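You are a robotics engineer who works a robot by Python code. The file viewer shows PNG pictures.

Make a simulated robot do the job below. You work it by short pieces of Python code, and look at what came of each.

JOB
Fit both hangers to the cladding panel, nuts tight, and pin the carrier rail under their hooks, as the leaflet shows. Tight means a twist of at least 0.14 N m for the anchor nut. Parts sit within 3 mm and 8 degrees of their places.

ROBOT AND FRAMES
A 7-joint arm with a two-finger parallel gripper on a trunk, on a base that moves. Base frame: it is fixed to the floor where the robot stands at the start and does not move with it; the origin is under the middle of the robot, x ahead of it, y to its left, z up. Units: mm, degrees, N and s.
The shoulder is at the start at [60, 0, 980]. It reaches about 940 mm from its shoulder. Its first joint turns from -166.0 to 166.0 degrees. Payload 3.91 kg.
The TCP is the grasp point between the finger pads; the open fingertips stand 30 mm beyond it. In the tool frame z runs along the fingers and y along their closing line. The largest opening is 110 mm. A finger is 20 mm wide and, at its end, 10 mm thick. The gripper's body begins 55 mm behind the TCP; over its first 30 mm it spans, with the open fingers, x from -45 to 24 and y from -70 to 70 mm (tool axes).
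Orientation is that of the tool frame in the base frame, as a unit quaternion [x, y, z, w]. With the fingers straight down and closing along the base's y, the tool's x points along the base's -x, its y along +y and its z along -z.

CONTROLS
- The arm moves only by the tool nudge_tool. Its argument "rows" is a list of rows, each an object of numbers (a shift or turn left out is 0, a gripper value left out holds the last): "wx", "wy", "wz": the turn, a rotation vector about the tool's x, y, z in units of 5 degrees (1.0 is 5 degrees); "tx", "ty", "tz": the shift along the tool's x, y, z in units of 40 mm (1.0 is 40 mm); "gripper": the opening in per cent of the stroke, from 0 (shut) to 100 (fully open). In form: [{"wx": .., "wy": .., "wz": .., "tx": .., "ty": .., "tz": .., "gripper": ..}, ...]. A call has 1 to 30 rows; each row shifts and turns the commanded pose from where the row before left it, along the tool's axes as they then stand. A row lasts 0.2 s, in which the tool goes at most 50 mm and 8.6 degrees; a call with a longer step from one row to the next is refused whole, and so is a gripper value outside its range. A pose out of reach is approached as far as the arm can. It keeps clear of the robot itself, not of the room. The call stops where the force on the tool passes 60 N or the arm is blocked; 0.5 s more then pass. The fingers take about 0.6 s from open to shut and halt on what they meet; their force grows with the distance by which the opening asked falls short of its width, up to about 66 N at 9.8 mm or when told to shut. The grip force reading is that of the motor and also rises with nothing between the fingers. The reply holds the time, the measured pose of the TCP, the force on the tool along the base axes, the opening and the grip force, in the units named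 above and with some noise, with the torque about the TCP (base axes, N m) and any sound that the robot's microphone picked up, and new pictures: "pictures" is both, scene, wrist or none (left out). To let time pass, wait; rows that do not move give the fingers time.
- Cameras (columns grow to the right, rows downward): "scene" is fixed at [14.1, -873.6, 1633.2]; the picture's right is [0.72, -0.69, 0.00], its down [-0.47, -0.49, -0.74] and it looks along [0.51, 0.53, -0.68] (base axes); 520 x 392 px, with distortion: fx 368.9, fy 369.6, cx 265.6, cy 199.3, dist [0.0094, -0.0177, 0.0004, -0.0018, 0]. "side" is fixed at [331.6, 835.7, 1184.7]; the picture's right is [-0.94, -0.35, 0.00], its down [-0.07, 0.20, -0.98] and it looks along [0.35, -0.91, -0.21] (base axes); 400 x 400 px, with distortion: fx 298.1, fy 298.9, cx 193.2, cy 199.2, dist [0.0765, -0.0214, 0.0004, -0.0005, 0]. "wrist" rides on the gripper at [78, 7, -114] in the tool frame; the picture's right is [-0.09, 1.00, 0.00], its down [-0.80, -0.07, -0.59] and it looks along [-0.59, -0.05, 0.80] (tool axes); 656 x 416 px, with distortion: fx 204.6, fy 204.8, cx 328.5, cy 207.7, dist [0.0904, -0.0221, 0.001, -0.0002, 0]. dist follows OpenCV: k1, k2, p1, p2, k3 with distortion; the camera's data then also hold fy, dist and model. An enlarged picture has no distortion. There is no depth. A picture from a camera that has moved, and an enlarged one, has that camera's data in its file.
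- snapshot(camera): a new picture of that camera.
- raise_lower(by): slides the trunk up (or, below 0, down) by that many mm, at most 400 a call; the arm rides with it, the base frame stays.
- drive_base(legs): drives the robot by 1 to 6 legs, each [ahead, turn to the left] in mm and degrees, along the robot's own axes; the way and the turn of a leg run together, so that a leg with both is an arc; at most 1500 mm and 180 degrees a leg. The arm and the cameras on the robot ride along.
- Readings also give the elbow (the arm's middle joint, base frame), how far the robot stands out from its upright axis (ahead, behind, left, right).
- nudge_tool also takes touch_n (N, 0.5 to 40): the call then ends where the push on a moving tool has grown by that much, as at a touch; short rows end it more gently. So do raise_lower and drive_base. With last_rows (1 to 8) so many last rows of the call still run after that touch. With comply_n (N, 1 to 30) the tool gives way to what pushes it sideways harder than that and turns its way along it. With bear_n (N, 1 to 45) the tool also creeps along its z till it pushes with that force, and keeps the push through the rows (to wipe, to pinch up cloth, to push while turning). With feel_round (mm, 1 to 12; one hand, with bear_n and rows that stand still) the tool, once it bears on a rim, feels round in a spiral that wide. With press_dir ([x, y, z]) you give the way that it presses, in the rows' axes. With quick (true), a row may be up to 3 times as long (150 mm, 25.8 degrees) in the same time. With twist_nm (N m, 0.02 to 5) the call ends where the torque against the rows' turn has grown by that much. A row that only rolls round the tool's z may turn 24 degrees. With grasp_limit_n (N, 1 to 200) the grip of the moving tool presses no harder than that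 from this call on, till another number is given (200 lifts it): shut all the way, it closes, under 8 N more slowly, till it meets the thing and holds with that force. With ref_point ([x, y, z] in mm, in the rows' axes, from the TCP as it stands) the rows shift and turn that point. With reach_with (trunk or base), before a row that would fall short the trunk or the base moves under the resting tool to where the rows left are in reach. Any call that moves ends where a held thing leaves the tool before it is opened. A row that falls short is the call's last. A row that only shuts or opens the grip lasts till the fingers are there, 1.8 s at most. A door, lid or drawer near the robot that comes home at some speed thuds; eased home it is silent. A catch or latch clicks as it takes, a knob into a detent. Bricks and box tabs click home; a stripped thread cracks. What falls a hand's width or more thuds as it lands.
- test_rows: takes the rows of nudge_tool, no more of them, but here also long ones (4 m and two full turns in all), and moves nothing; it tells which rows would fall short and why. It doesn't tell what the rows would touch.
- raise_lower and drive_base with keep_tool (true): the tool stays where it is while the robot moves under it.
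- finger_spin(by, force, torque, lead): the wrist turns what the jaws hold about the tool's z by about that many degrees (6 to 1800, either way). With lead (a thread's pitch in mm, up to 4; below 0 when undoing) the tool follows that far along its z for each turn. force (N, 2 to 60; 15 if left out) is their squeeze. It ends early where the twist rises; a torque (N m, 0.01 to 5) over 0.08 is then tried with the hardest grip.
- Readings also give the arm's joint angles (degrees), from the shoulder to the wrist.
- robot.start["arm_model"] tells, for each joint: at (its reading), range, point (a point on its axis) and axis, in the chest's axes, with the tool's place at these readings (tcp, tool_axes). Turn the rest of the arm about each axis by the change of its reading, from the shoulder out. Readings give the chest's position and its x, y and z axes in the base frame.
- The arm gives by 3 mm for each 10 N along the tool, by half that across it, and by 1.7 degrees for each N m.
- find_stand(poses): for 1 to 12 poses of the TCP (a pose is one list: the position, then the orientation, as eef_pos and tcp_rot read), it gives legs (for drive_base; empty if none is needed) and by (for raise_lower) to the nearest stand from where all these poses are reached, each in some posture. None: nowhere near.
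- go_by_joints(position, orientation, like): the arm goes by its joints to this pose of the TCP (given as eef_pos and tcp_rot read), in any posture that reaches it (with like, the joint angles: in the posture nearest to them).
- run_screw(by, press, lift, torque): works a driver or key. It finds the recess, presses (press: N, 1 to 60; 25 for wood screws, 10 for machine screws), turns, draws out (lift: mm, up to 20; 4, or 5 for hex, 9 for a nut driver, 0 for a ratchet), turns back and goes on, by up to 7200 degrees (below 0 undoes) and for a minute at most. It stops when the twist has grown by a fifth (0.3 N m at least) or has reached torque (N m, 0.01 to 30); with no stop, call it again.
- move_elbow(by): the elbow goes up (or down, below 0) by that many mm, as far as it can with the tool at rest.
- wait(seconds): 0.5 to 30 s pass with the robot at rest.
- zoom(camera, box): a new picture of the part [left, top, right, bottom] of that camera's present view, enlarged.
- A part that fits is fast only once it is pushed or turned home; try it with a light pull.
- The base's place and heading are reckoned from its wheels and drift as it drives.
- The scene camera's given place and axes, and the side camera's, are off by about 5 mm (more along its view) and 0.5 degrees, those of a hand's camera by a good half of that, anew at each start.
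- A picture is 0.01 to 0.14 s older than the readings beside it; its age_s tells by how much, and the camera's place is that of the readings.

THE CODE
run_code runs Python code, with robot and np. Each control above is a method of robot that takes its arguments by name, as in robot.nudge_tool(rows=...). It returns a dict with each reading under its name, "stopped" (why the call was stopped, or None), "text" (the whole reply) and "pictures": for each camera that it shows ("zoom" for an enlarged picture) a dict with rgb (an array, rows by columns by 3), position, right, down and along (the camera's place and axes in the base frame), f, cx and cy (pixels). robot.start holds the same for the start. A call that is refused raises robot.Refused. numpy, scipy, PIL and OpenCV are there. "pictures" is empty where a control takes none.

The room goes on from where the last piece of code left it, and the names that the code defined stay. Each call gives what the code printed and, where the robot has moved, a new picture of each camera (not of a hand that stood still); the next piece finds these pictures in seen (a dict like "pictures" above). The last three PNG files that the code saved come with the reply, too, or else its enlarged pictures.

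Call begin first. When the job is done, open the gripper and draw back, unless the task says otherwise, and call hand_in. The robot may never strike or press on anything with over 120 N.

Request:
begin()

```text
The code runs in /workdir/runs/start0.
time: 0.0
eef_pos: [217.7, -401.1, 1093.0]
tcp_rot: [0.0, 1.0, 0.001, 0.001]
wrist_force: [-0.1, 0.9, 0.0]
wrist_torque: [0.01, -0.01, -0.01]
grip_width: 110.0
finger_force: 0.0
joint angles: [93.0, 7.5, 27.3, 98.3, -3.6, 75.0, -65.0]
elbow: [72.3, -84.4, 1352.0]
trunk travel left (down, up): [-425.0, 185.0]
robot x, y, heading: [0.9, -0.3, -0.0]
stands out: [269.0, 250.0, 258.0, 470.0]
chest position: [0.9, -0.0, 980.2]
chest axes: [[1.0, 0.0, 0.0], [0.0, 1.0, 0.0], [0.0, 0.0, 1.0]]
at 0 s; pictures: scene, wrist, side
```

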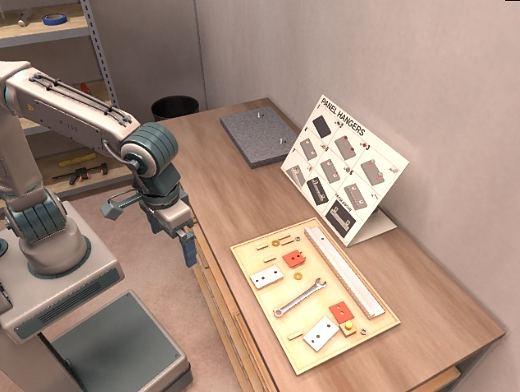

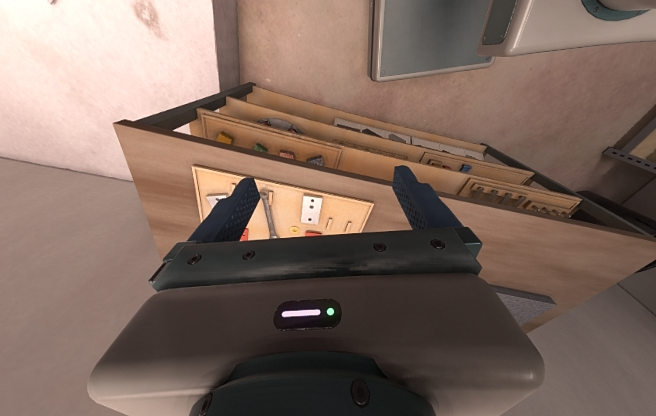

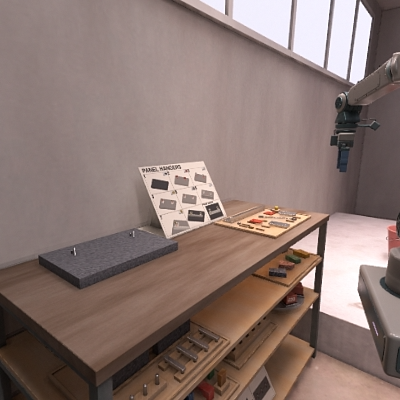

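```python
print(robot.start.keys())
print(robot.start['arm_model'])
from PIL import Image
def sv(p,name,scale=1):
    im=Image.fromarray(p['rgb'])
    if scale!=1: im=im.resize((int(im.width*scale),int(im.height*scale)),Image.LANCZOS)
    im.save(name)
r=robot.zoom(camera='scene',box=[275,90,415,250]); print(r['text']); p=r['pictures']['zoom']; print(p['rgb'].shape,{k:v for k,v in p.items() if k!='rgb'}); sv(p,'a.png',2)
r=robot.zoom(camera='scene',box=[225,205,405,380]); p=r['pictures']['zoom']; sv(p,'b.png',2)
r=robot.zoom(camera='side',box=[135,155,230,240]); p=r['pictures']['zoom']; sv(p,'c.png',2)
```

```text
dict_keys(['stopped', 'text', 'time', 'eef_pos', 'tcp_rot', 'wrist_force', 'wrist_torque', 'grip_width', 'finger_force', 'joint angles', 'elbow', 'trunk travel left (down, up)', 'robot x, y, heading', 'stands out', 'chest position', 'chest axes', 'pictures', 'arm_model'])
{'at': [93.01, 7.5, 27.28, 98.35, -3.58, 75.01, -65.0], 'range': [[-164.0, 164.0], [-84.0, 118.0], [-147.0, 147.0], [2.0, 147.0], [-164.0, 164.0], [-115.0, 115.0], [-172.0, 172.0]], 'point': [[60.0, 0.0, -159.9], [60.0, 0.0, 0.1], [59.2, -14.8, 113.1], [73.0, -83.7, 372.4], [120.7, -191.6, 379.9], [217.8, -399.9, 318.3], [217.8, -399.9, 248.3]], 'axis': [[0.0, 0.0, -1.0], [0.9986, -0.0525, 0.0], [-0.0068, -0.1304, 0.9914], [0.9114, 0.4072, 0.0598], [0.4081, -0.8755, -0.2588], [0.9063, 0.4226, -0.0005], [-0.0005, 0.0, -1.0]], 'slides': [False, False, False, False, False, False, False], 'tcp': [217.7, -399.9, 113.3], 'tool_axes': [[-1.0, 0.0, 0.0005], [0.0, 1.0, 0.0], [-0.0005, 0.0, -1.0]]}
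2.45 times; it has an f, cx and cy of its own
(392, 520, 3) {'position': array([  14.1, -873.6, 1633.2]), 'right': array([ 0.7229, -0.6909,  0.    ]), 'down': array([-0.4678, -0.4895, -0.7359]), 'along': array([ 0.5084,  0.532 , -0.6771]), 'f': 903.9, 'cx': 65.0, 'cy': 267.5, 'age_s': 0.038}
at 0 s; pictures: a.png, b.png, c.png
```

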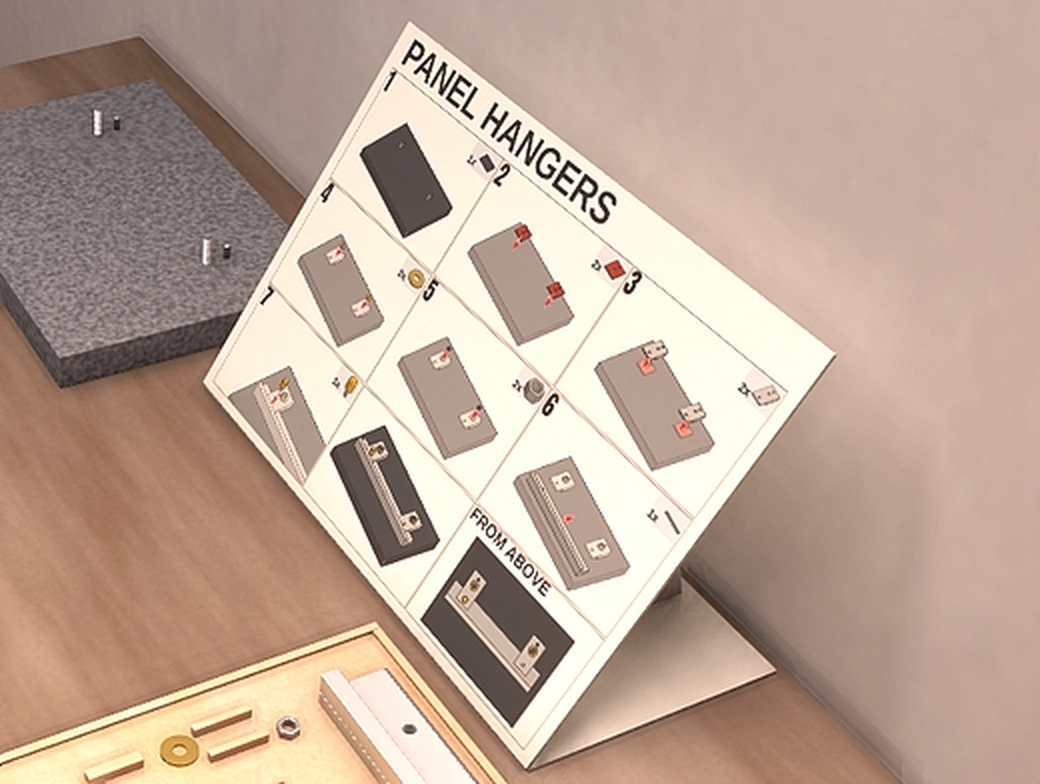

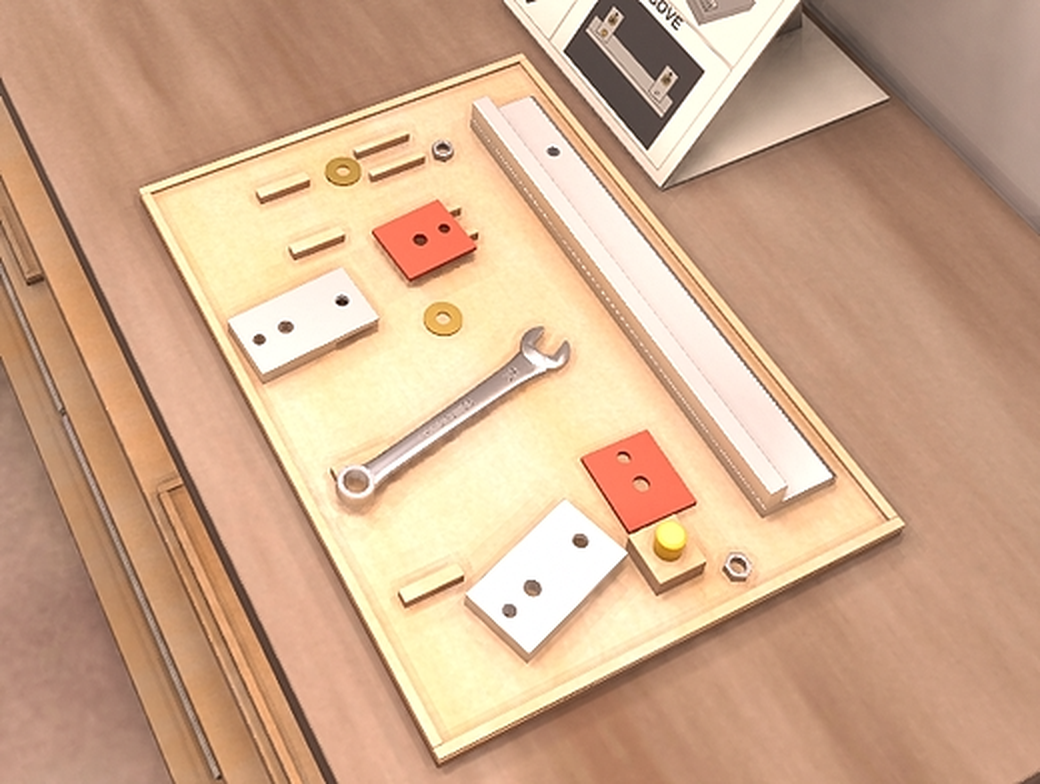

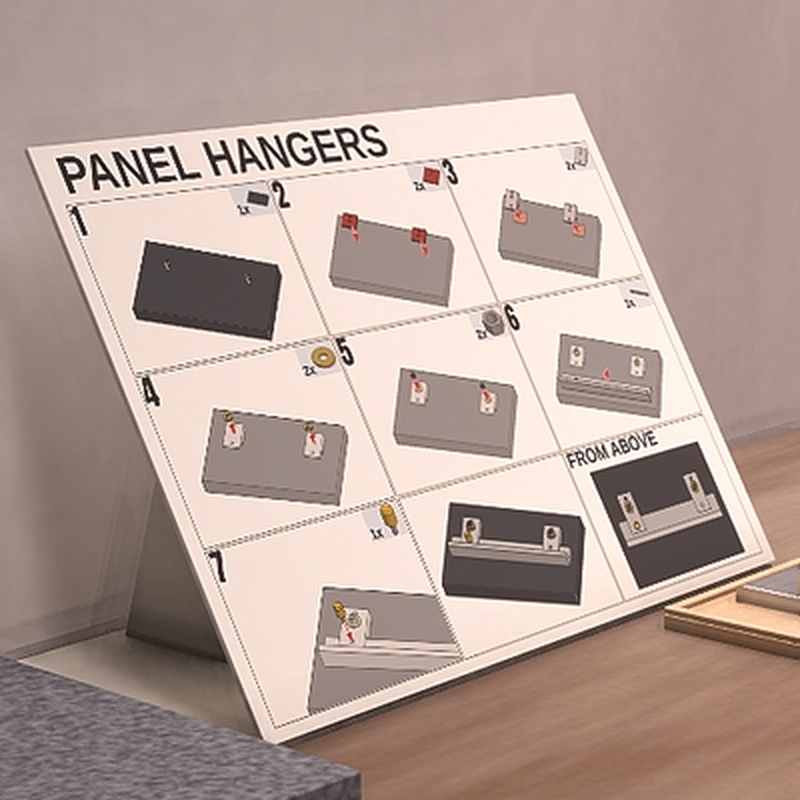

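```python
import cv2
def zoomc(cam,cx,cy,w,name=None,scale=2):
    W,H={'scene':(520,392),'side':(400,400),'wrist':(656,416)}[cam]
    h=w*H/W
    r=robot.zoom(camera=cam,box=[cx-w/2,cy-h/2,cx+w/2,cy+h/2]); p=r['pictures']['zoom']
    if name: sv(p,name,scale)
    return p
za=zoomc('scene',258,135,86,'a.png')
zb=zoomc('scene',335,200,86,'b.png')
zc=zoomc('side',110,255,130,'c.png')
print({k:v for k,v in robot.start['pictures']['wrist'].items() if k!='rgb'})
print({k:v for k,v in robot.start['pictures']['scene'].items() if k!='rgb'})
```

```text
{'position': array([ 140.1, -393.4, 1206.6]), 'right': array([8.750e-02, 9.961e-01, 6.000e-04]), 'down': array([ 0.8005, -0.0707,  0.5951]), 'along': array([ 0.5929, -0.0516, -0.8036]), 'f': 204.6, 'cx': 328.5, 'cy': 207.7, 'fy': 204.8, 'dist': array([ 0.0904, -0.0221,  0.001 , -0.0002,  0.    ]), 'model': 'radial', 'age_s': 0.04}
{'position': array([  14.1, -873.6, 1633.2]), 'right': array([ 0.7229, -0.6909,  0.    ]), 'down': array([-0.4678, -0.4895, -0.7359]), 'along': array([ 0.5084,  0.532 , -0.6771]), 'f': 368.9, 'cx': 265.6, 'cy': 199.3, 'fy': 369.6, 'dist': array([ 0.0094, -0.0177,  0.0004, -0.0018,  0.    ]), 'model': 'radial', 'age_s': 0.038}
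at 0 s; pictures: a.png, b.png, c.png
```

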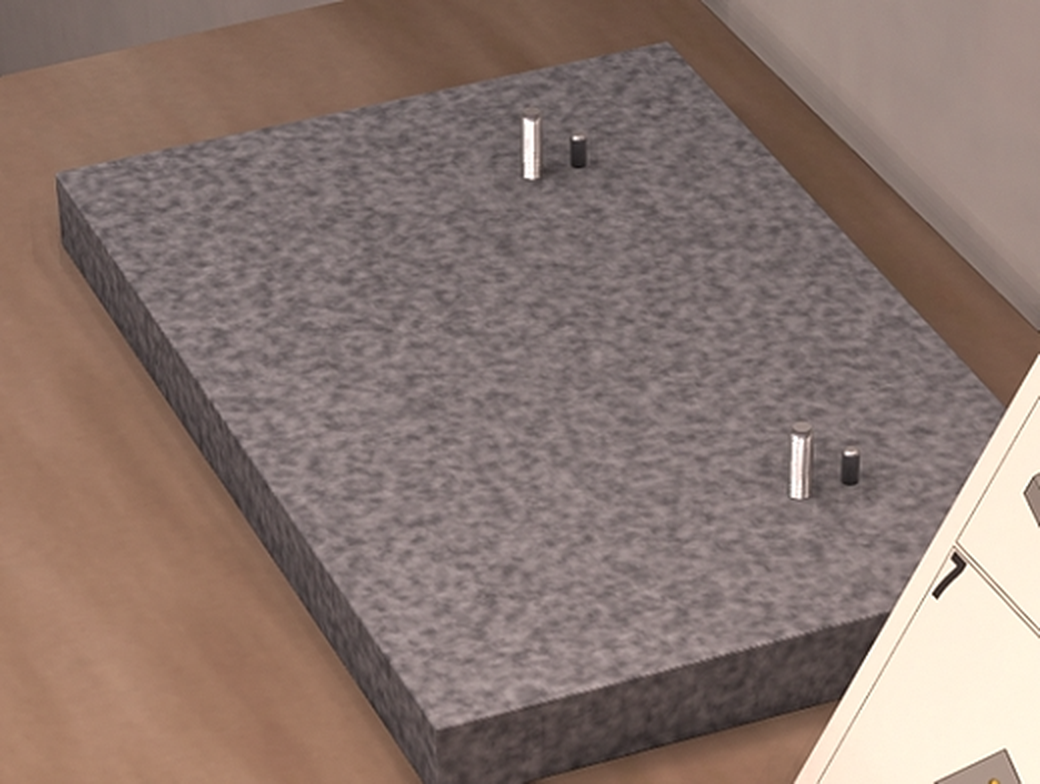

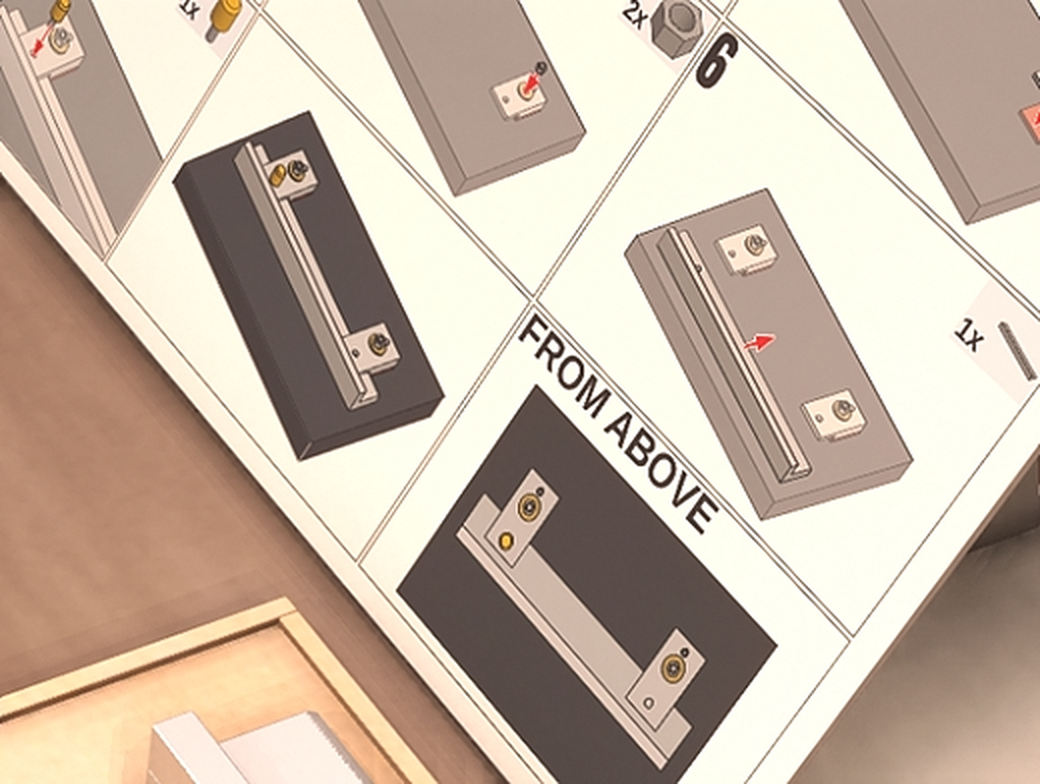

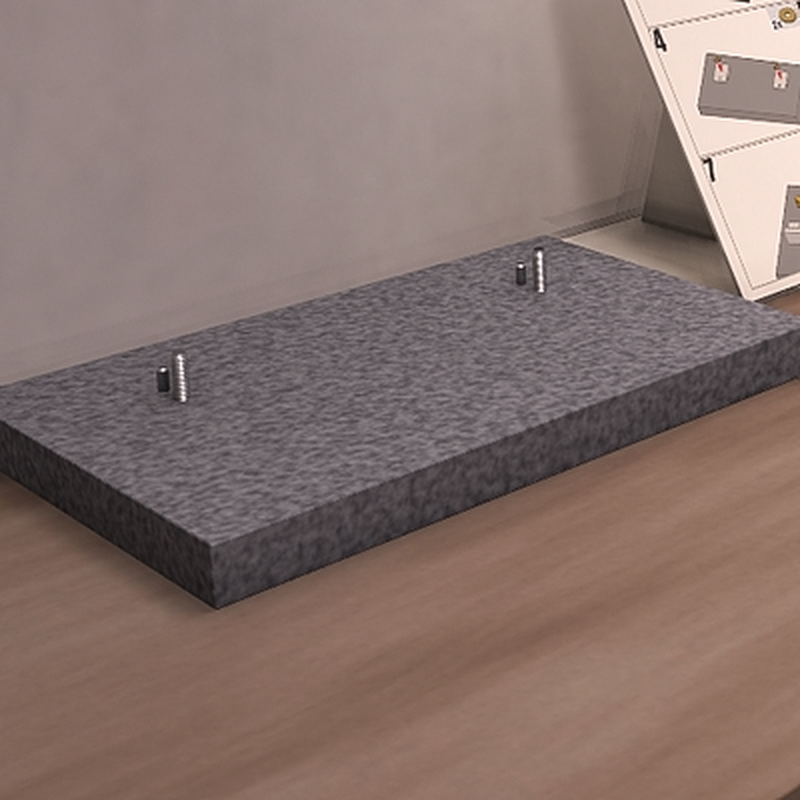

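```python
from scipy.spatial.transform import Rotation as Rot
np.set_printoptions(precision=2,suppress=True,linewidth=150)
def ray(p,u,v,scale=1):
    if scale!=1:
        u=(u+0.5)/scale-0.5; v=(v+0.5)/scale-0.5
    fx=p['f']; fy=p.get('fy',fx)
    if 'dist' in p and p['dist'] is not None:
        K=np.array([[fx,0,p['cx']],[0,fy,p['cy']],[0,0,1.]])
        xy=cv2.undistortPointsIter(np.array([[[u,v]]],float),K,np.array(p['dist'],float),None,None,(3,50,1e-9))[0,0]
    else: xy=np.array([(u-p['cx'])/fx,(v-p['cy'])/fy])
    d=np.array(p['right'])*xy[0]+np.array(p['down'])*xy[1]+np.array(p['along'])
    return np.array(p['position'],float),d/np.linalg.norm(d)
def proj(p,X,scale=1):
    X=np.atleast_2d(np.array(X,float))-np.array(p['position'])
    c=np.stack([X@np.array(p['right']),X@np.array(p['down']),X@np.array(p['along'])],1)
    x=c[:,0]/c[:,2]; y=c[:,1]/c[:,2]
    if 'dist' in p and p['dist'] is not None:
        k1,k2,p1,p2,k3=p['dist']; r2=x*x+y*y; g=1+k1*r2+k2*r2*r2+k3*r2**3
        x,y=x*g+2*p1*x*y+p2*(r2+2*x*x), y*g+p1*(r2+2*y*y)+2*p2*x*y
    uv=np.stack([p['f']*x+p['cx'],p.get('fy',p['f'])*y+p['cy']],1)
    return (uv+0.5)*scale-0.5
def tri(rays):
    A=np.zeros((3,3));b=np.zeros(3)
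    for o,d in rays:
        M=np.eye(3)-np.outer(d,d);A+=M;b+=M@o
    X=np.linalg.solve(A,b)
    return X,[round(float(np.linalg.norm(np.cross(X-o,d))),2) for o,d in rays]
def onz(p,u,v,z,scale=1):
    o,d=ray(p,u,v,scale); return o+d*(z-o[2])/d[2]
for n,a,c in [('studL top',(531,113),(179,354)),('studL base',(532,178),(182,401)),('studR top',(801,427),(539,249)),('studR base',(800,496),(541,291)),('dowL',(578,137),(163,368)),('dowR',(851,451),(521,265)),('corner',(56,175),(213,543)),('corner b',(62,245),(217,607))]:
    print(n,tri([ray(za,*a,2),ray(zc,*c,2)]))
S=robot.start['pictures']['scene']
for n,uv in [('trayNL',(231,247)),('trayFL',(316,217)),('trayFR',(400,322)),('trayNR',(297,374)),('bench fr',(505,336)),('bench fl',(268,97)),('bench front',(200,225)),('bench front2',(280,391)),('leaf bl',(281,168)),('leaf br',(348,247))]:
    print(n,onz(S,*uv,800))
```

```text
studL top (array([965.04, 160.16, 849.84]), [4.91, 4.91])
studL base (array([965.37, 159.98, 824.79]), [5.6, 5.6])
studR top (array([890.42, -45.81, 850.24]), [4.13, 4.13])
studR base (array([890.55, -46.46, 824.54]), [4.31, 4.31])
dowL (array([981.66, 153.54, 837.3 ]), [5.55, 5.55])
dowR (array([907.21, -52.3 , 836.63]), [4.11, 4.11])
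corner (array([844.63, 277.08, 825.65]), [6.09, 6.09])
corner b (array([844.85, 277.47, 797.11]), [6.2, 6.2])
trayNL [ 424.6 -297.7  800. ]
trayFL [ 698.13 -389.23  800.  ]
trayFR [ 571.94 -767.24  800.  ]
trayNR [ 298.25 -676.81  800.  ]
bench fr [ 721.23 -960.88  800.  ]
bench fl [1145.02  292.9   800.  ]
bench front [ 411.75 -163.41  800.  ]
bench front2 [ 246.16 -675.73  800.  ]
leaf bl [ 797.76 -135.49  800.  ]
leaf br [ 671.98 -534.31  800.  ]
at 0 s; pictures: none, as the robot has not moved
```

```python
zoomc('scene',100,300,240,'a.png')
zoomc('side',330,290,140,'b.png')
zoomc('wrist',480,80,330,'c.png')
LAST={}
def upd(r):
    global LAST
    if 'eef_pos' in r: LAST=r
    return r
upd(robot.start)
def pose(r=None):
    r=r or LAST
    return np.array(r['eef_pos'],float),Rot.from_quat(r['tcp_rot'])
def brief(r):
    p,R=pose(r); M=R.as_matrix()
    print('t',r['time'],'p',p,'yaw %.1f'%yaw_of(R),'z',np.round(M[:,2],3).tolist(),'F',r['wrist_force'],'T',r['wrist_torque'],'w',r['grip_width'],'gf',r['finger_force'],'| stop:',r['stopped'])
def Rdown(yaw,tilt=0):
    # yaw 0: tool x along -x base, y along +y ; tilt>0 swings the fingers ahead
    return Rot.from_euler('z',yaw,degrees=True)*Rot.from_euler('y',-tilt,degrees=True)*Rot.from_quat([0,1,0,0])
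def yaw_of(R):
    y=R.as_matrix()[:,1]; return float(np.degrees(np.arctan2(-y[0],y[1])))
def mkrows(p0,R0,p1,R1,step=35,astep=6,n=None,grip=None,ease=False):
    dp=np.array(p1,float)-p0; rv=(R0.inv()*R1).as_rotvec()
    if n is None: n=int(max(1,np.ceil(np.linalg.norm(dp)/step),np.ceil(np.degrees(np.linalg.norm(rv))/astep)))
    rows=[];Rc=R0
    for i in range(n):
        t=Rc.inv().apply(dp/n)/40; w=np.degrees(rv/n)/5
        row=dict(tx=float(t[0]),ty=float(t[1]),tz=float(t[2]),wx=float(w[0]),wy=float(w[1]),wz=float(w[2]))
        if grip is not None: row['gripper']=float(grip)
        rows.append(row); Rc=Rc*Rot.from_rotvec(rv/n)
    return rows
print(Rdown(0).as_matrix(), Rdown(0,30).as_matrix())
r=robot.wait(seconds=0.5); print(r['text']); print(r['eef_pos'],r['tcp_rot'])
```

```text
Traceback (most recent call last):
  File "code4", line 1, in <module>
    zoomc('scene',100,300,240,'a.png')
    ~~~~~^^^^^^^^^^^^^^^^^^^^^^^^^^^^^
  File "code2", line 5, in zoomc
    r=robot.zoom(camera=cam,box=[cx-w/2,cy-h/2,cx+w/2,cy+h/2]); p=r['pictures']['zoom']
Refused: -20.0 is not a number from 0 to 520
at 0 s; pictures: none, as the robot has not moved
```

```python
def zoomc(cam,cx,cy,w,name=None,scale=2):
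    W,H={'scene':(520,392),'side':(400,400),'wrist':(656,416)}[cam]
    h=w*H/W
    cx=min(max(cx,w/2),W-w/2); cy=min(max(cy,h/2),H-h/2)
    r=robot.zoom(camera=cam,box=[max(0,float(cx-w/2)),max(0,float(cy-h/2)),min(W,float(cx+w/2)),min(H,float(cy+h/2))]); p=r['pictures']['zoom']
    if name: sv(p,name,scale)
    return p
zoomc('scene',100,300,240,'a.png')
zoomc('side',330,290,200,'b.png')
zoomc('wrist',480,80,330,'c.png')
LAST={}
def upd(r):
    global LAST
    if 'eef_pos' in r: LAST=r
    return r
upd(robot.start)
def pose(r=None):
    r=r or LAST
    return np.array(r['eef_pos'],float),Rot.from_quat(r['tcp_rot'])
def brief(r):
    p,R=pose(r); M=R.as_matrix()
    print('t',r['time'],'p',p,'yaw %.1f'%yaw_of(R),'z',np.round(M[:,2],3).tolist(),'F',r['wrist_force'],'T',r['wrist_torque'],'w',r['grip_width'],'gf',r['finger_force'],'| stop:',r['stopped'])
def Rdown(yaw,tilt=0):
    # yaw 0: tool x along -x base, y along +y ; tilt>0 swings the fingers ahead
    return Rot.from_euler('z',yaw,degrees=True)*Rot.from_euler('y',-tilt,degrees=True)*Rot.from_quat([0,1,0,0])
def yaw_of(R):
    y=R.as_matrix()[:,1]; return float(np.degrees(np.arctan2(-y[0],y[1])))
def mkrows(p0,R0,p1,R1,step=35,astep=6,n=None,grip=None,ease=False):
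    dp=np.array(p1,float)-p0; rv=(R0.inv()*R1).as_rotvec()
    if n is None: n=int(max(1,np.ceil(np.linalg.norm(dp)/step),np.ceil(np.degrees(np.linalg.norm(rv))/astep)))
    rows=[];Rc=R0
    for i in range(n):
        t=Rc.inv().apply(dp/n)/40; w=np.degrees(rv/n)/5
        row=dict(tx=float(t[0]),ty=float(t[1]),tz=float(t[2]),wx=float(w[0]),wy=float(w[1]),wz=float(w[2]))
        if grip is not None: row['gripper']=float(grip)
        rows.append(row); Rc=Rc*Rot.from_rotvec(rv/n)
    return rows
print(Rdown(0).as_matrix(), Rdown(0,30).as_matrix())
r=robot.wait(seconds=0.5); print(r['text']); print(r['eef_pos'],r['tcp_rot'])
```

```text
[[-1.  0.  0.]
 [ 0.  1.  0.]
 [ 0.  0. -1.]] [[-0.87  0.    0.5 ]
 [ 0.    1.    0.  ]
 [-0.5   0.   -0.87]]
time: 0.5
eef_pos: [217.7, -401.0, 1093.0]
tcp_rot: [0.0, 1.0, 0.001, 0.001]
wrist_force: [-0.5, 0.7, 0.3]
mean force: [-0.29, -0.01, 0.21]
wrist_torque: [-0.01, 0.05, 0.03]
grip_width: 110.0
finger_force: 0.0
joint angles: [93.0, 7.5, 27.3, 98.4, -3.6, 75.0, -65.0]
elbow: [72.3, -84.4, 1352.0]
trunk travel left (down, up): [-425.0, 185.0]
robot x, y, heading: [0.9, -0.3, -0.0]
stands out: [269.0, 250.0, 258.0, 470.0]
chest position: [0.9, -0.0, 980.2]
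chest axes: [[1.0, 0.0, 0.0], [0.0, 1.0, 0.0], [0.0, 0.0, 1.0]]
[217.7, -401.0, 1093.0] [0.0, 1.0, 0.001, 0.001]
at 1 s; pictures: scene, wrist, side, a.png, b.png, c.png
```

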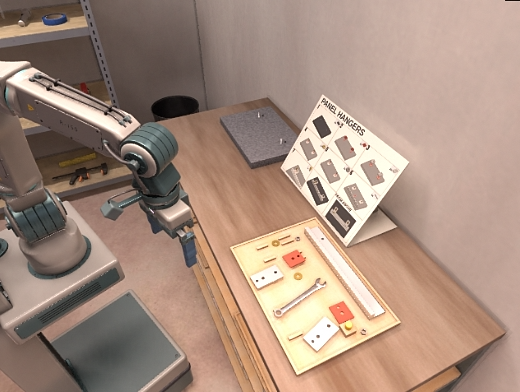

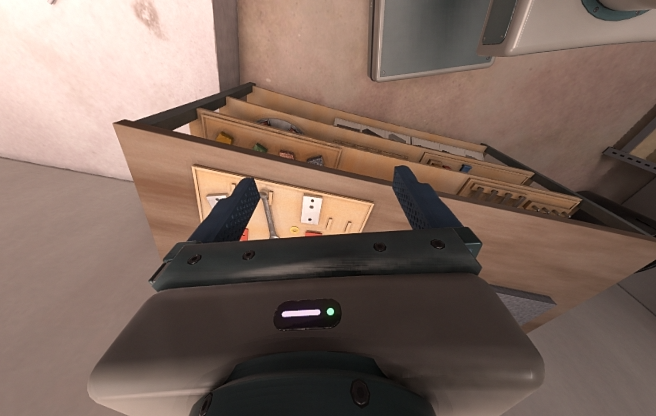

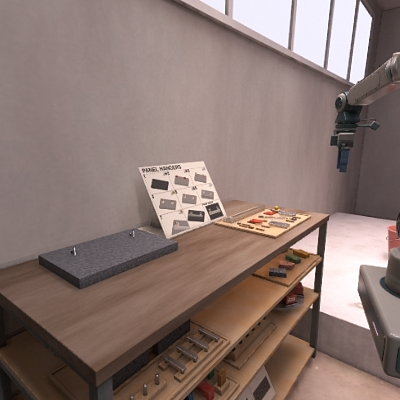

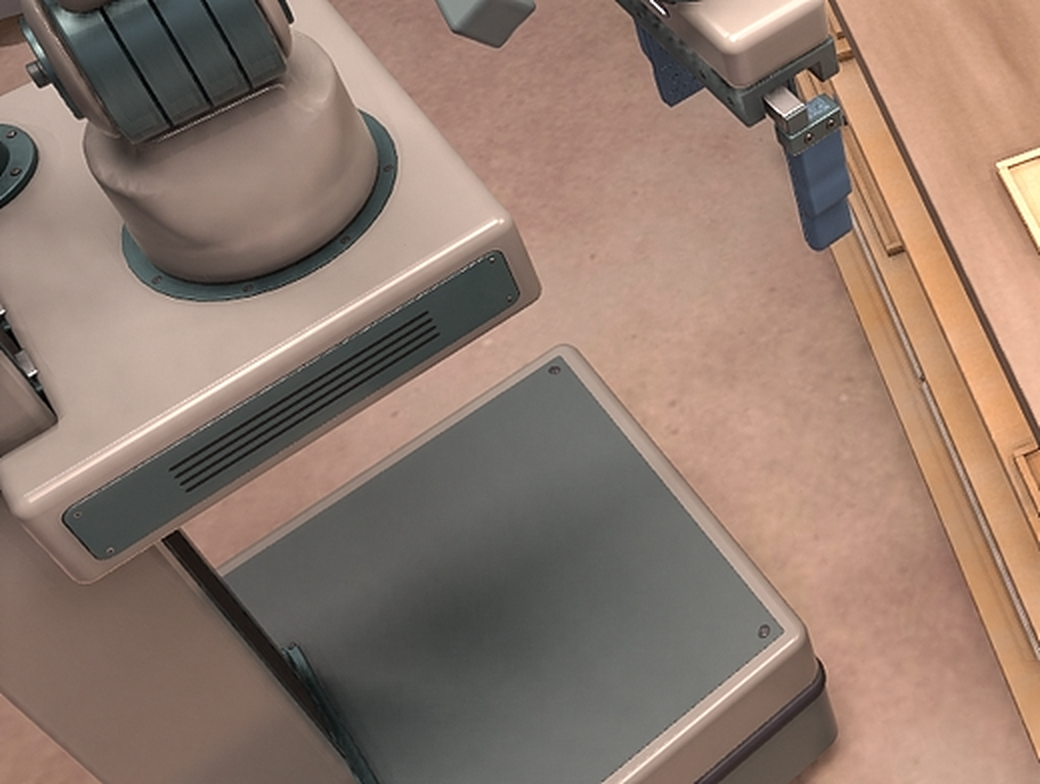

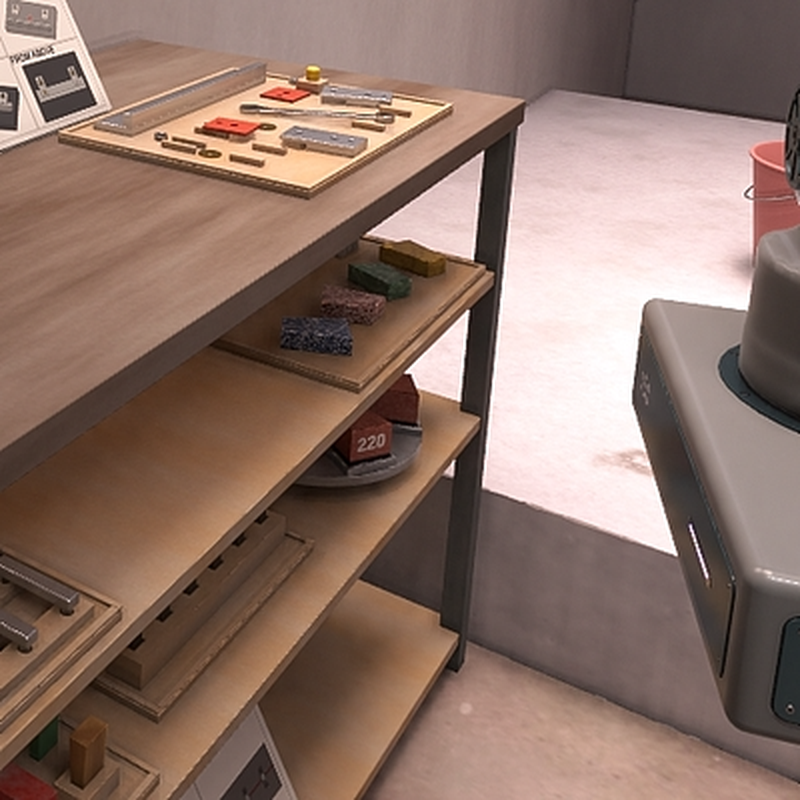

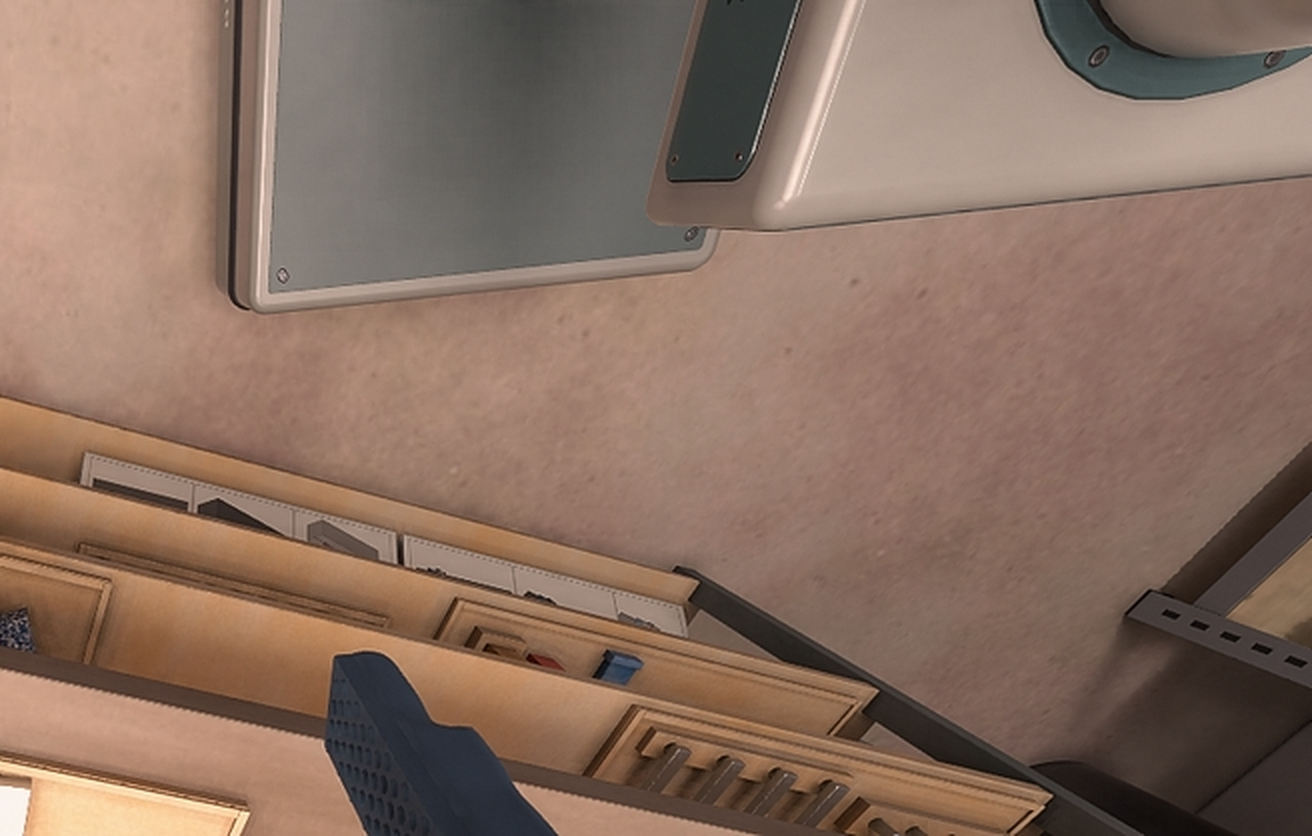

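```python
Wp=robot.start['pictures']['wrist']
for n,uv,z in [('step foot',(239,80),0),('step foot2',(239,5),0),('rack foot',(603,152),0),('bench leg L',(486,143),0),('bench leg R',(250,84),0),('bench corner R',(114,122),795),('bench corner L',(655,239),795),('base corner',(372,79),250)]:
    print(n,onz(Wp,*uv,z))
for n,uv,z in [('rack foot',(121,196),0),('rack foot2',(20,215),0),('bin',(175,105),300),('benchL',(160,121),795)]:
    print(n,onz(S,*uv,z))
Sd=robot.start['pictures']['side']
print(tri([ray(Sd,329,214),ray(Wp,114,122)]))
print(onz(Sd,97,372,795), onz(Sd,329,214,795))
```

```text
step foot [ 219.4  -838.02    0.  ]
step foot2 [ -25.06 -743.86    0.  ]
rack foot [ 772.69 1121.59    0.  ]
bench leg L [649.84 468.25   0.  ]
bench leg R [ 238.6  -790.63    0.  ]
bench corner R [ 217.21 -789.27  795.  ]
bench corner L [614.92 403.34 795.  ]
base corner [ 241.26 -232.02  250.  ]
rack foot [ 574.62 1090.53    0.  ]
rack foot2 [  35.92 1362.07    0.  ]
bin [1240.8  1375.57  300.  ]
benchL [658.61 465.13 795.  ]
(array([ 214.84, -789.58,  793.42]), [2.68, 2.68])
[638.55 479.13 795.  ] [ 213.06 -779.16  795.  ]
at 1 s; pictures: none, as the robot has not moved
```

```python
TH=-18.4
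RB=Rot.from_euler('z',TH,degrees=True)
def B(u,v,z): return RB.apply([u,v,z])
def toB(X): return RB.inv().apply(np.array(X,float))
def RD(yaw=0,tilt=0): return Rdown(yaw+TH,tilt)
def brief(r):
    p,R=pose(r); M=(RB.inv()*R).as_matrix()
    print('t',r['time'],'uvz',toB(p),'yaw %.1f'%(yaw_of(RB.inv()*R)),'z',np.round(M[:,2],3).tolist(),'F',toB(r.get('mean force',r['wrist_force'])),'T',toB(r['wrist_torque']),'w',r['grip_width'],'gf',r['finger_force'],'| stop:',r['stopped'])
def go(p1,R1=None,step=35,astep=6,grip=None,quiet=False,**kw):
    p0,R0=pose()
    if R1 is None: R1=R0
    rows=mkrows(p0,R0,p1,R1,step,astep,grip=grip)
    for i in range(0,len(rows),30):
        r=upd(robot.nudge_tool(rows=rows[i:i+30],**kw))
        if r['stopped']: break
    if not quiet: brief(r)
    return r
r=upd(robot.drive_base(legs=[[0,TH],[70,0]])); print(r['text'])
p0,R0=pose()
rows=mkrows(p0,R0,B(480,-120,1093),RD(0))
print(robot.test_rows(rows=rows)['text'])
```

```text
time: 2.8
eef_pos: [144.2, -472.1, 1093.1]
tcp_rot: [0.164, 0.986, 0.001, -0.001]
wrist_force: [1.0, -0.6, -0.2]
wrist_torque: [0.03, 0.02, -0.01]
grip_width: 110.0
finger_force: 0.1
joint angles: [93.0, 7.5, 27.2, 98.4, -3.6, 75.0, -65.0]
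elbow: [107.5, -126.6, 1352.1]
trunk travel left (down, up): [-425.0, 185.0]
robot x, y, heading: [66.6, -23.3, -18.8]
stands out: [269.0, 256.0, 258.0, 470.0]
chest position: [66.7, -22.8, 979.2]
chest axes: [[0.9463, -0.3234, -0.0002], [0.3234, 0.9463, 0.0001], [0.0002, -0.0001, 1.0]]
every row is in reach
at 3 s; pictures: scene, wrist, side
```

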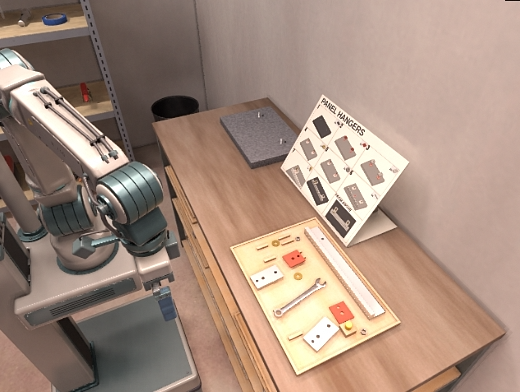

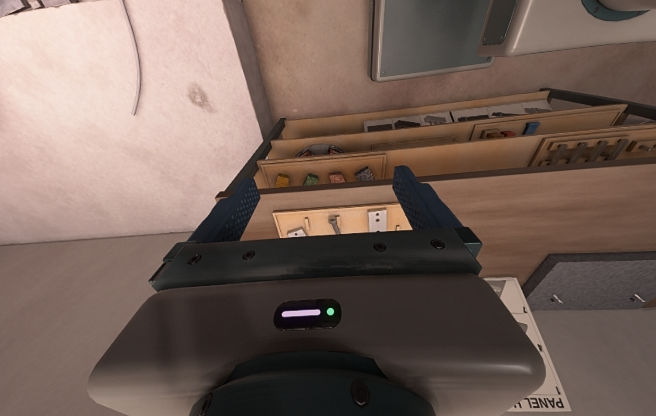

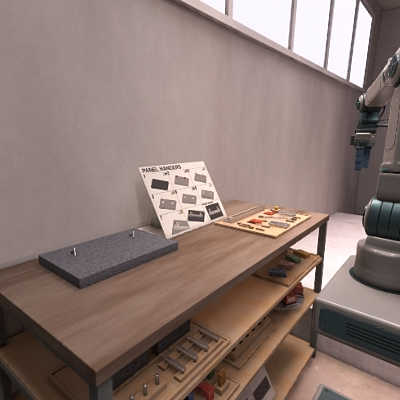

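```python
for a,b in [((323,95),(138,167)),((409,162),(203,161)),((281,168),(166,238)),((348,247),(227,217))]:
    X,e=tri([ray(S,*a),ray(Sd,*b)]); print(toB(X),e)
go(B(480,-120,1120),RD(0))
go(B(720,-90,1130),RD(0,45))
print(LAST['text'])
```

```text
[ 951.99  126.74 1059.25] [4.55, 4.55]
[ 952.58 -289.65 1059.13] [0.7, 0.7]
[804.68 127.46 801.5 ] [5.42, 5.42]
[ 807.52 -293.36  797.08] [0.51, 0.51]
t 5.1 uvz [ 478.25 -118.81 1118.9 ] yaw -0.1 z [-0.005, -0.005, -1.0] F [-0.35  0.1  -0.7 ] T [-0.01  0.01 -0.02] w 110.0 gf 0.2 | stop: None
t 7.3 uvz [ 722.75  -89.33 1130.7 ] yaw 0.1 z [0.711, 0.001, -0.704] F [0.7  0.44 0.9 ] T [-0.02  0.05  0.04] w 110.0 gf 0.0 | stop: None
time: 7.3
eef_pos: [657.6, -312.9, 1130.7]
tcp_rot: [0.147, 0.911, -0.061, 0.38]
wrist_force: [0.8, 0.2, 0.9]
wrist_torque: [0.0, 0.05, 0.04]
grip_width: 110.0
finger_force: 0.0
joint angles: [52.9, 15.9, 51.4, 96.7, -13.7, 28.3, 1.1]
elbow: [192.7, -153.5, 1337.7]
joints allow a turn about the tool's z of: [190.0, -210.0]
trunk travel left (down, up): [-425.0, 185.0]
robot x, y, heading: [66.5, -23.3, -18.8]
stands out: [681.0, 256.0, 258.0, 258.0]
chest position: [66.6, -22.8, 978.8]
chest axes: [[0.9463, -0.3234, -0.0002], [0.3234, 0.9463, 0.0001], [0.0002, -0.0002, 1.0]]
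at 7 s; pictures: scene, wrist, side
```

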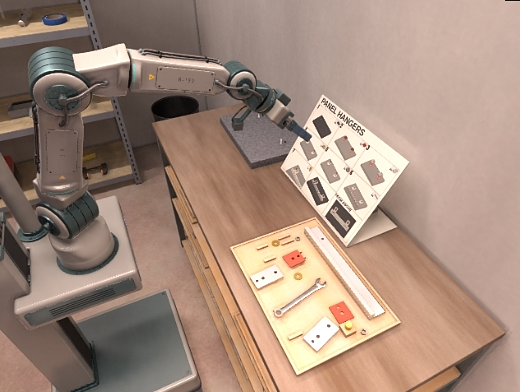

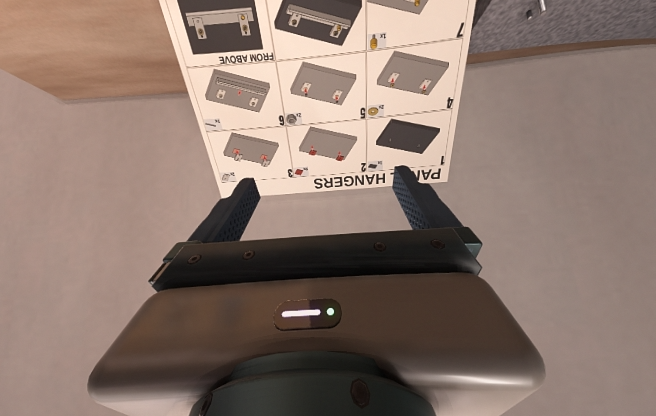

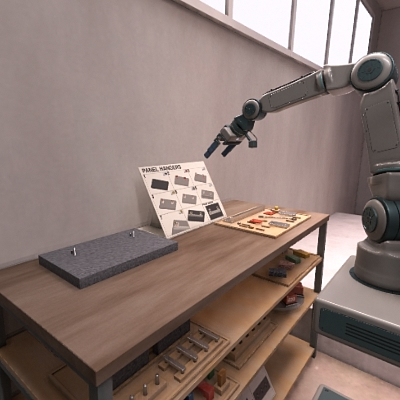

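```python
go(B(790,-85,1030),RD(0,40))
def wz(X,w=110):
    p=robot.snapshot(camera='wrist')['pictures']['wrist']
    uv=proj(p,X)[0]
    return zoomc('wrist',uv[0],uv[1],w)
def leaf(a,b): # a 0..1 left->right, b 0..1 top->bottom
    return B(952+(806-952)*b,127-418*a,1059+(799-1059)*b)
def rect_plane(p,O,ex,ey,W,H):
    xs,ys=np.meshgrid(np.arange(W),np.arange(H))
    X=O+xs.reshape(-1,1)*ex+ys.reshape(-1,1)*ey
    uv=proj(p,X).astype(np.float32)
    return cv2.remap(p['rgb'],uv[:,0].reshape(H,W),uv[:,1].reshape(H,W),cv2.INTER_CUBIC)
ims=[]
for j in range(3):
    row=[]
    for i in range(3):
        a=0.02+0.32*i; b=0.1+0.29*j
        p=wz(leaf(a+0.16,b+0.145),150)
        row.append(rect_plane(p,leaf(a-0.01,b-0.02),(leaf(0.34,0)-leaf(0,0))/600,(leaf(0,0.33)-leaf(0,0))/415,600,415))
    ims.append(np.hstack(row))
for j,n in enumerate('abc'): Image.fromarray(ims[j]).save(n+'.png')
```

```text
t 8.7 uvz [ 787.99  -85.55 1030.9 ] yaw 0.0 z [0.644, 0.001, -0.765] F [-0.51  0.89 -0.1 ] T [ 0.01  0.01 -0.04] w 110.0 gf 0.0 | stop: None
at 9 s; pictures: scene, wrist, side, a.png, b.png, c.png
```

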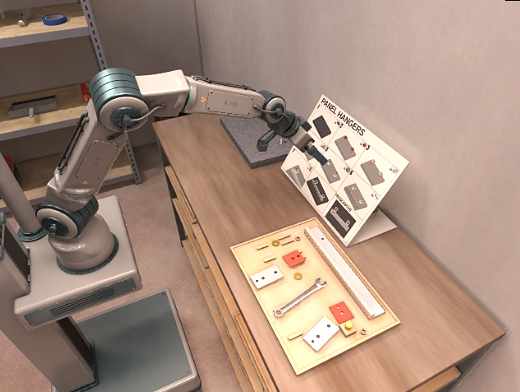

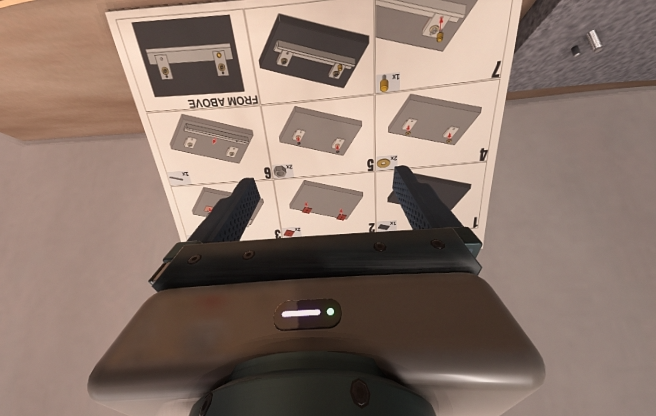

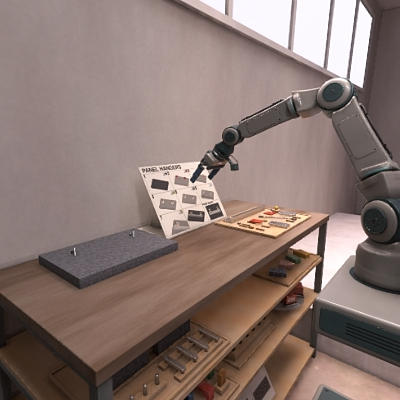

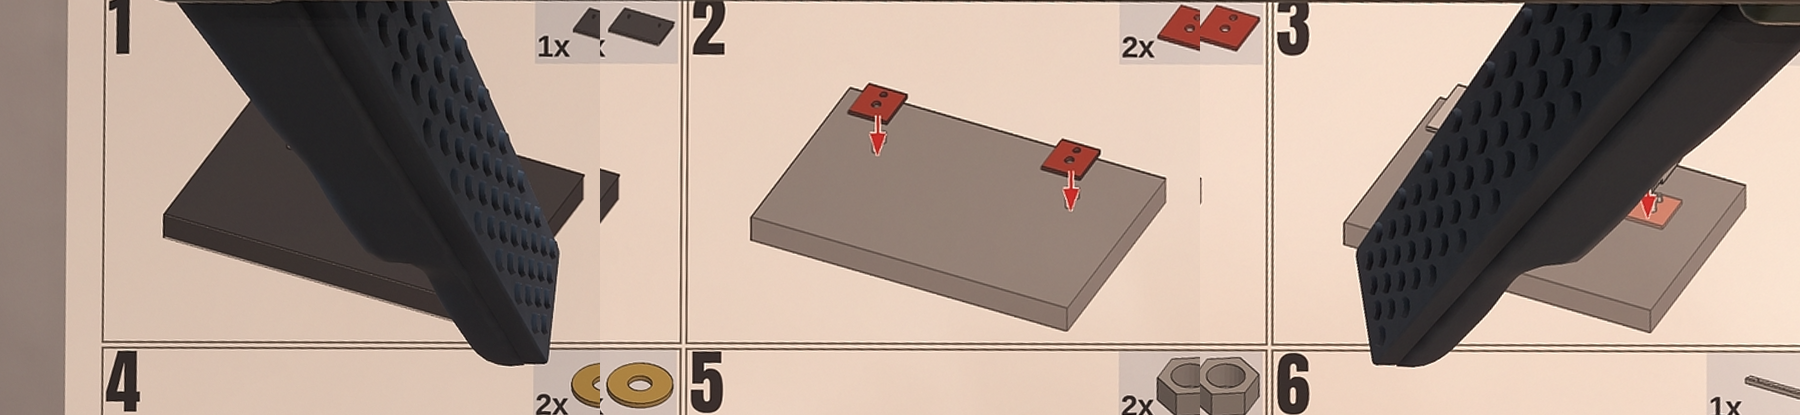

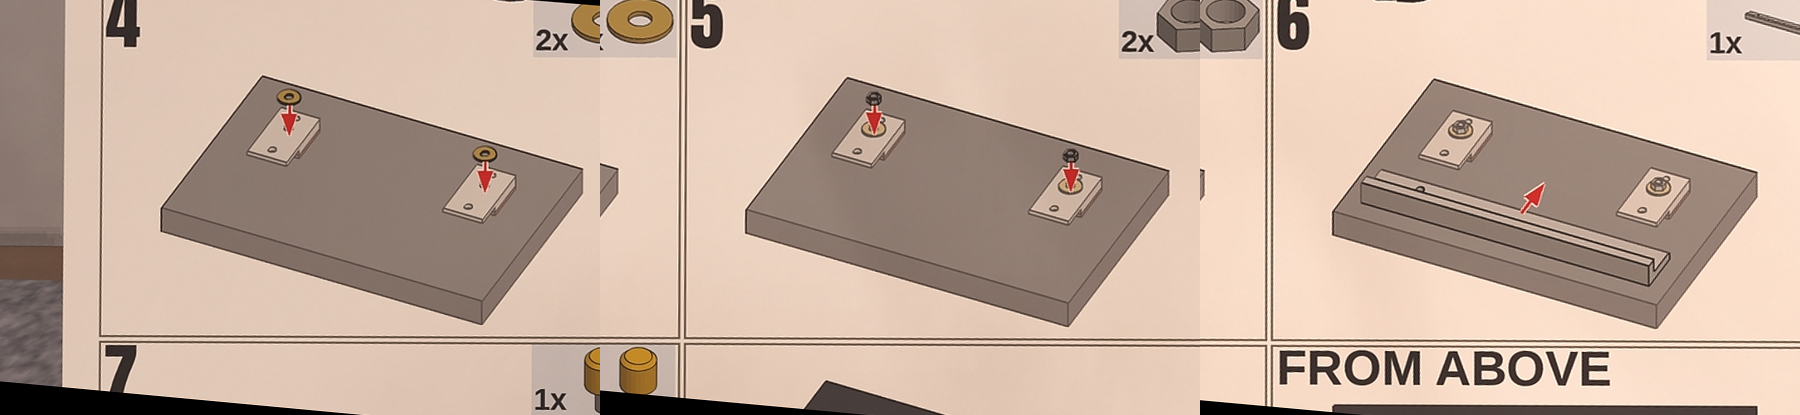

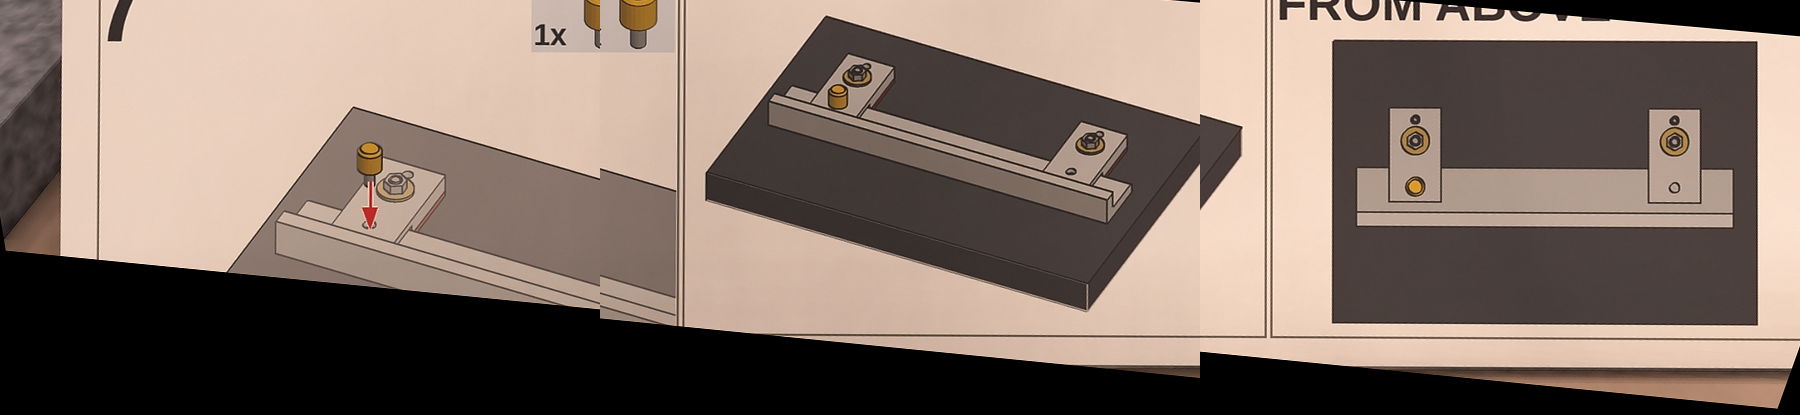

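```python
def leafview(a0,a1,b0,b1,w,W=1100):
    p=wz(leaf((a0+a1)/2,(b0+b1)/2),w)
    H=int(W*(b1-b0)*298/((a1-a0)*418))
    return rect_plane(p,leaf(a0,b0),(leaf(a1,0)-leaf(a0,0))/W,(leaf(0,b1)-leaf(0,b0))/H,W,H)
Image.fromarray(leafview(0.66,0.99,0.68,0.93,140)).save('a.png')
Image.fromarray(leafview(0.38,0.71,0.66,0.91,140)).save('b.png')
go(B(850,-160,1110),RD(0,45))
Image.fromarray(leafview(0.68,1.02,0.07,0.37,125)).save('c.png')
```

```text
t 10.0 uvz [ 848.18 -159.42 1109.7 ] yaw 0.3 z [0.71, 0.006, -0.705] F [ 0.16 -0.79 -0.2 ] T [-0.03  0.01 -0.01] w 110.0 gf 0.1 | stop: None
at 10 s; pictures: scene, wrist, side, a.png, b.png, c.png
```

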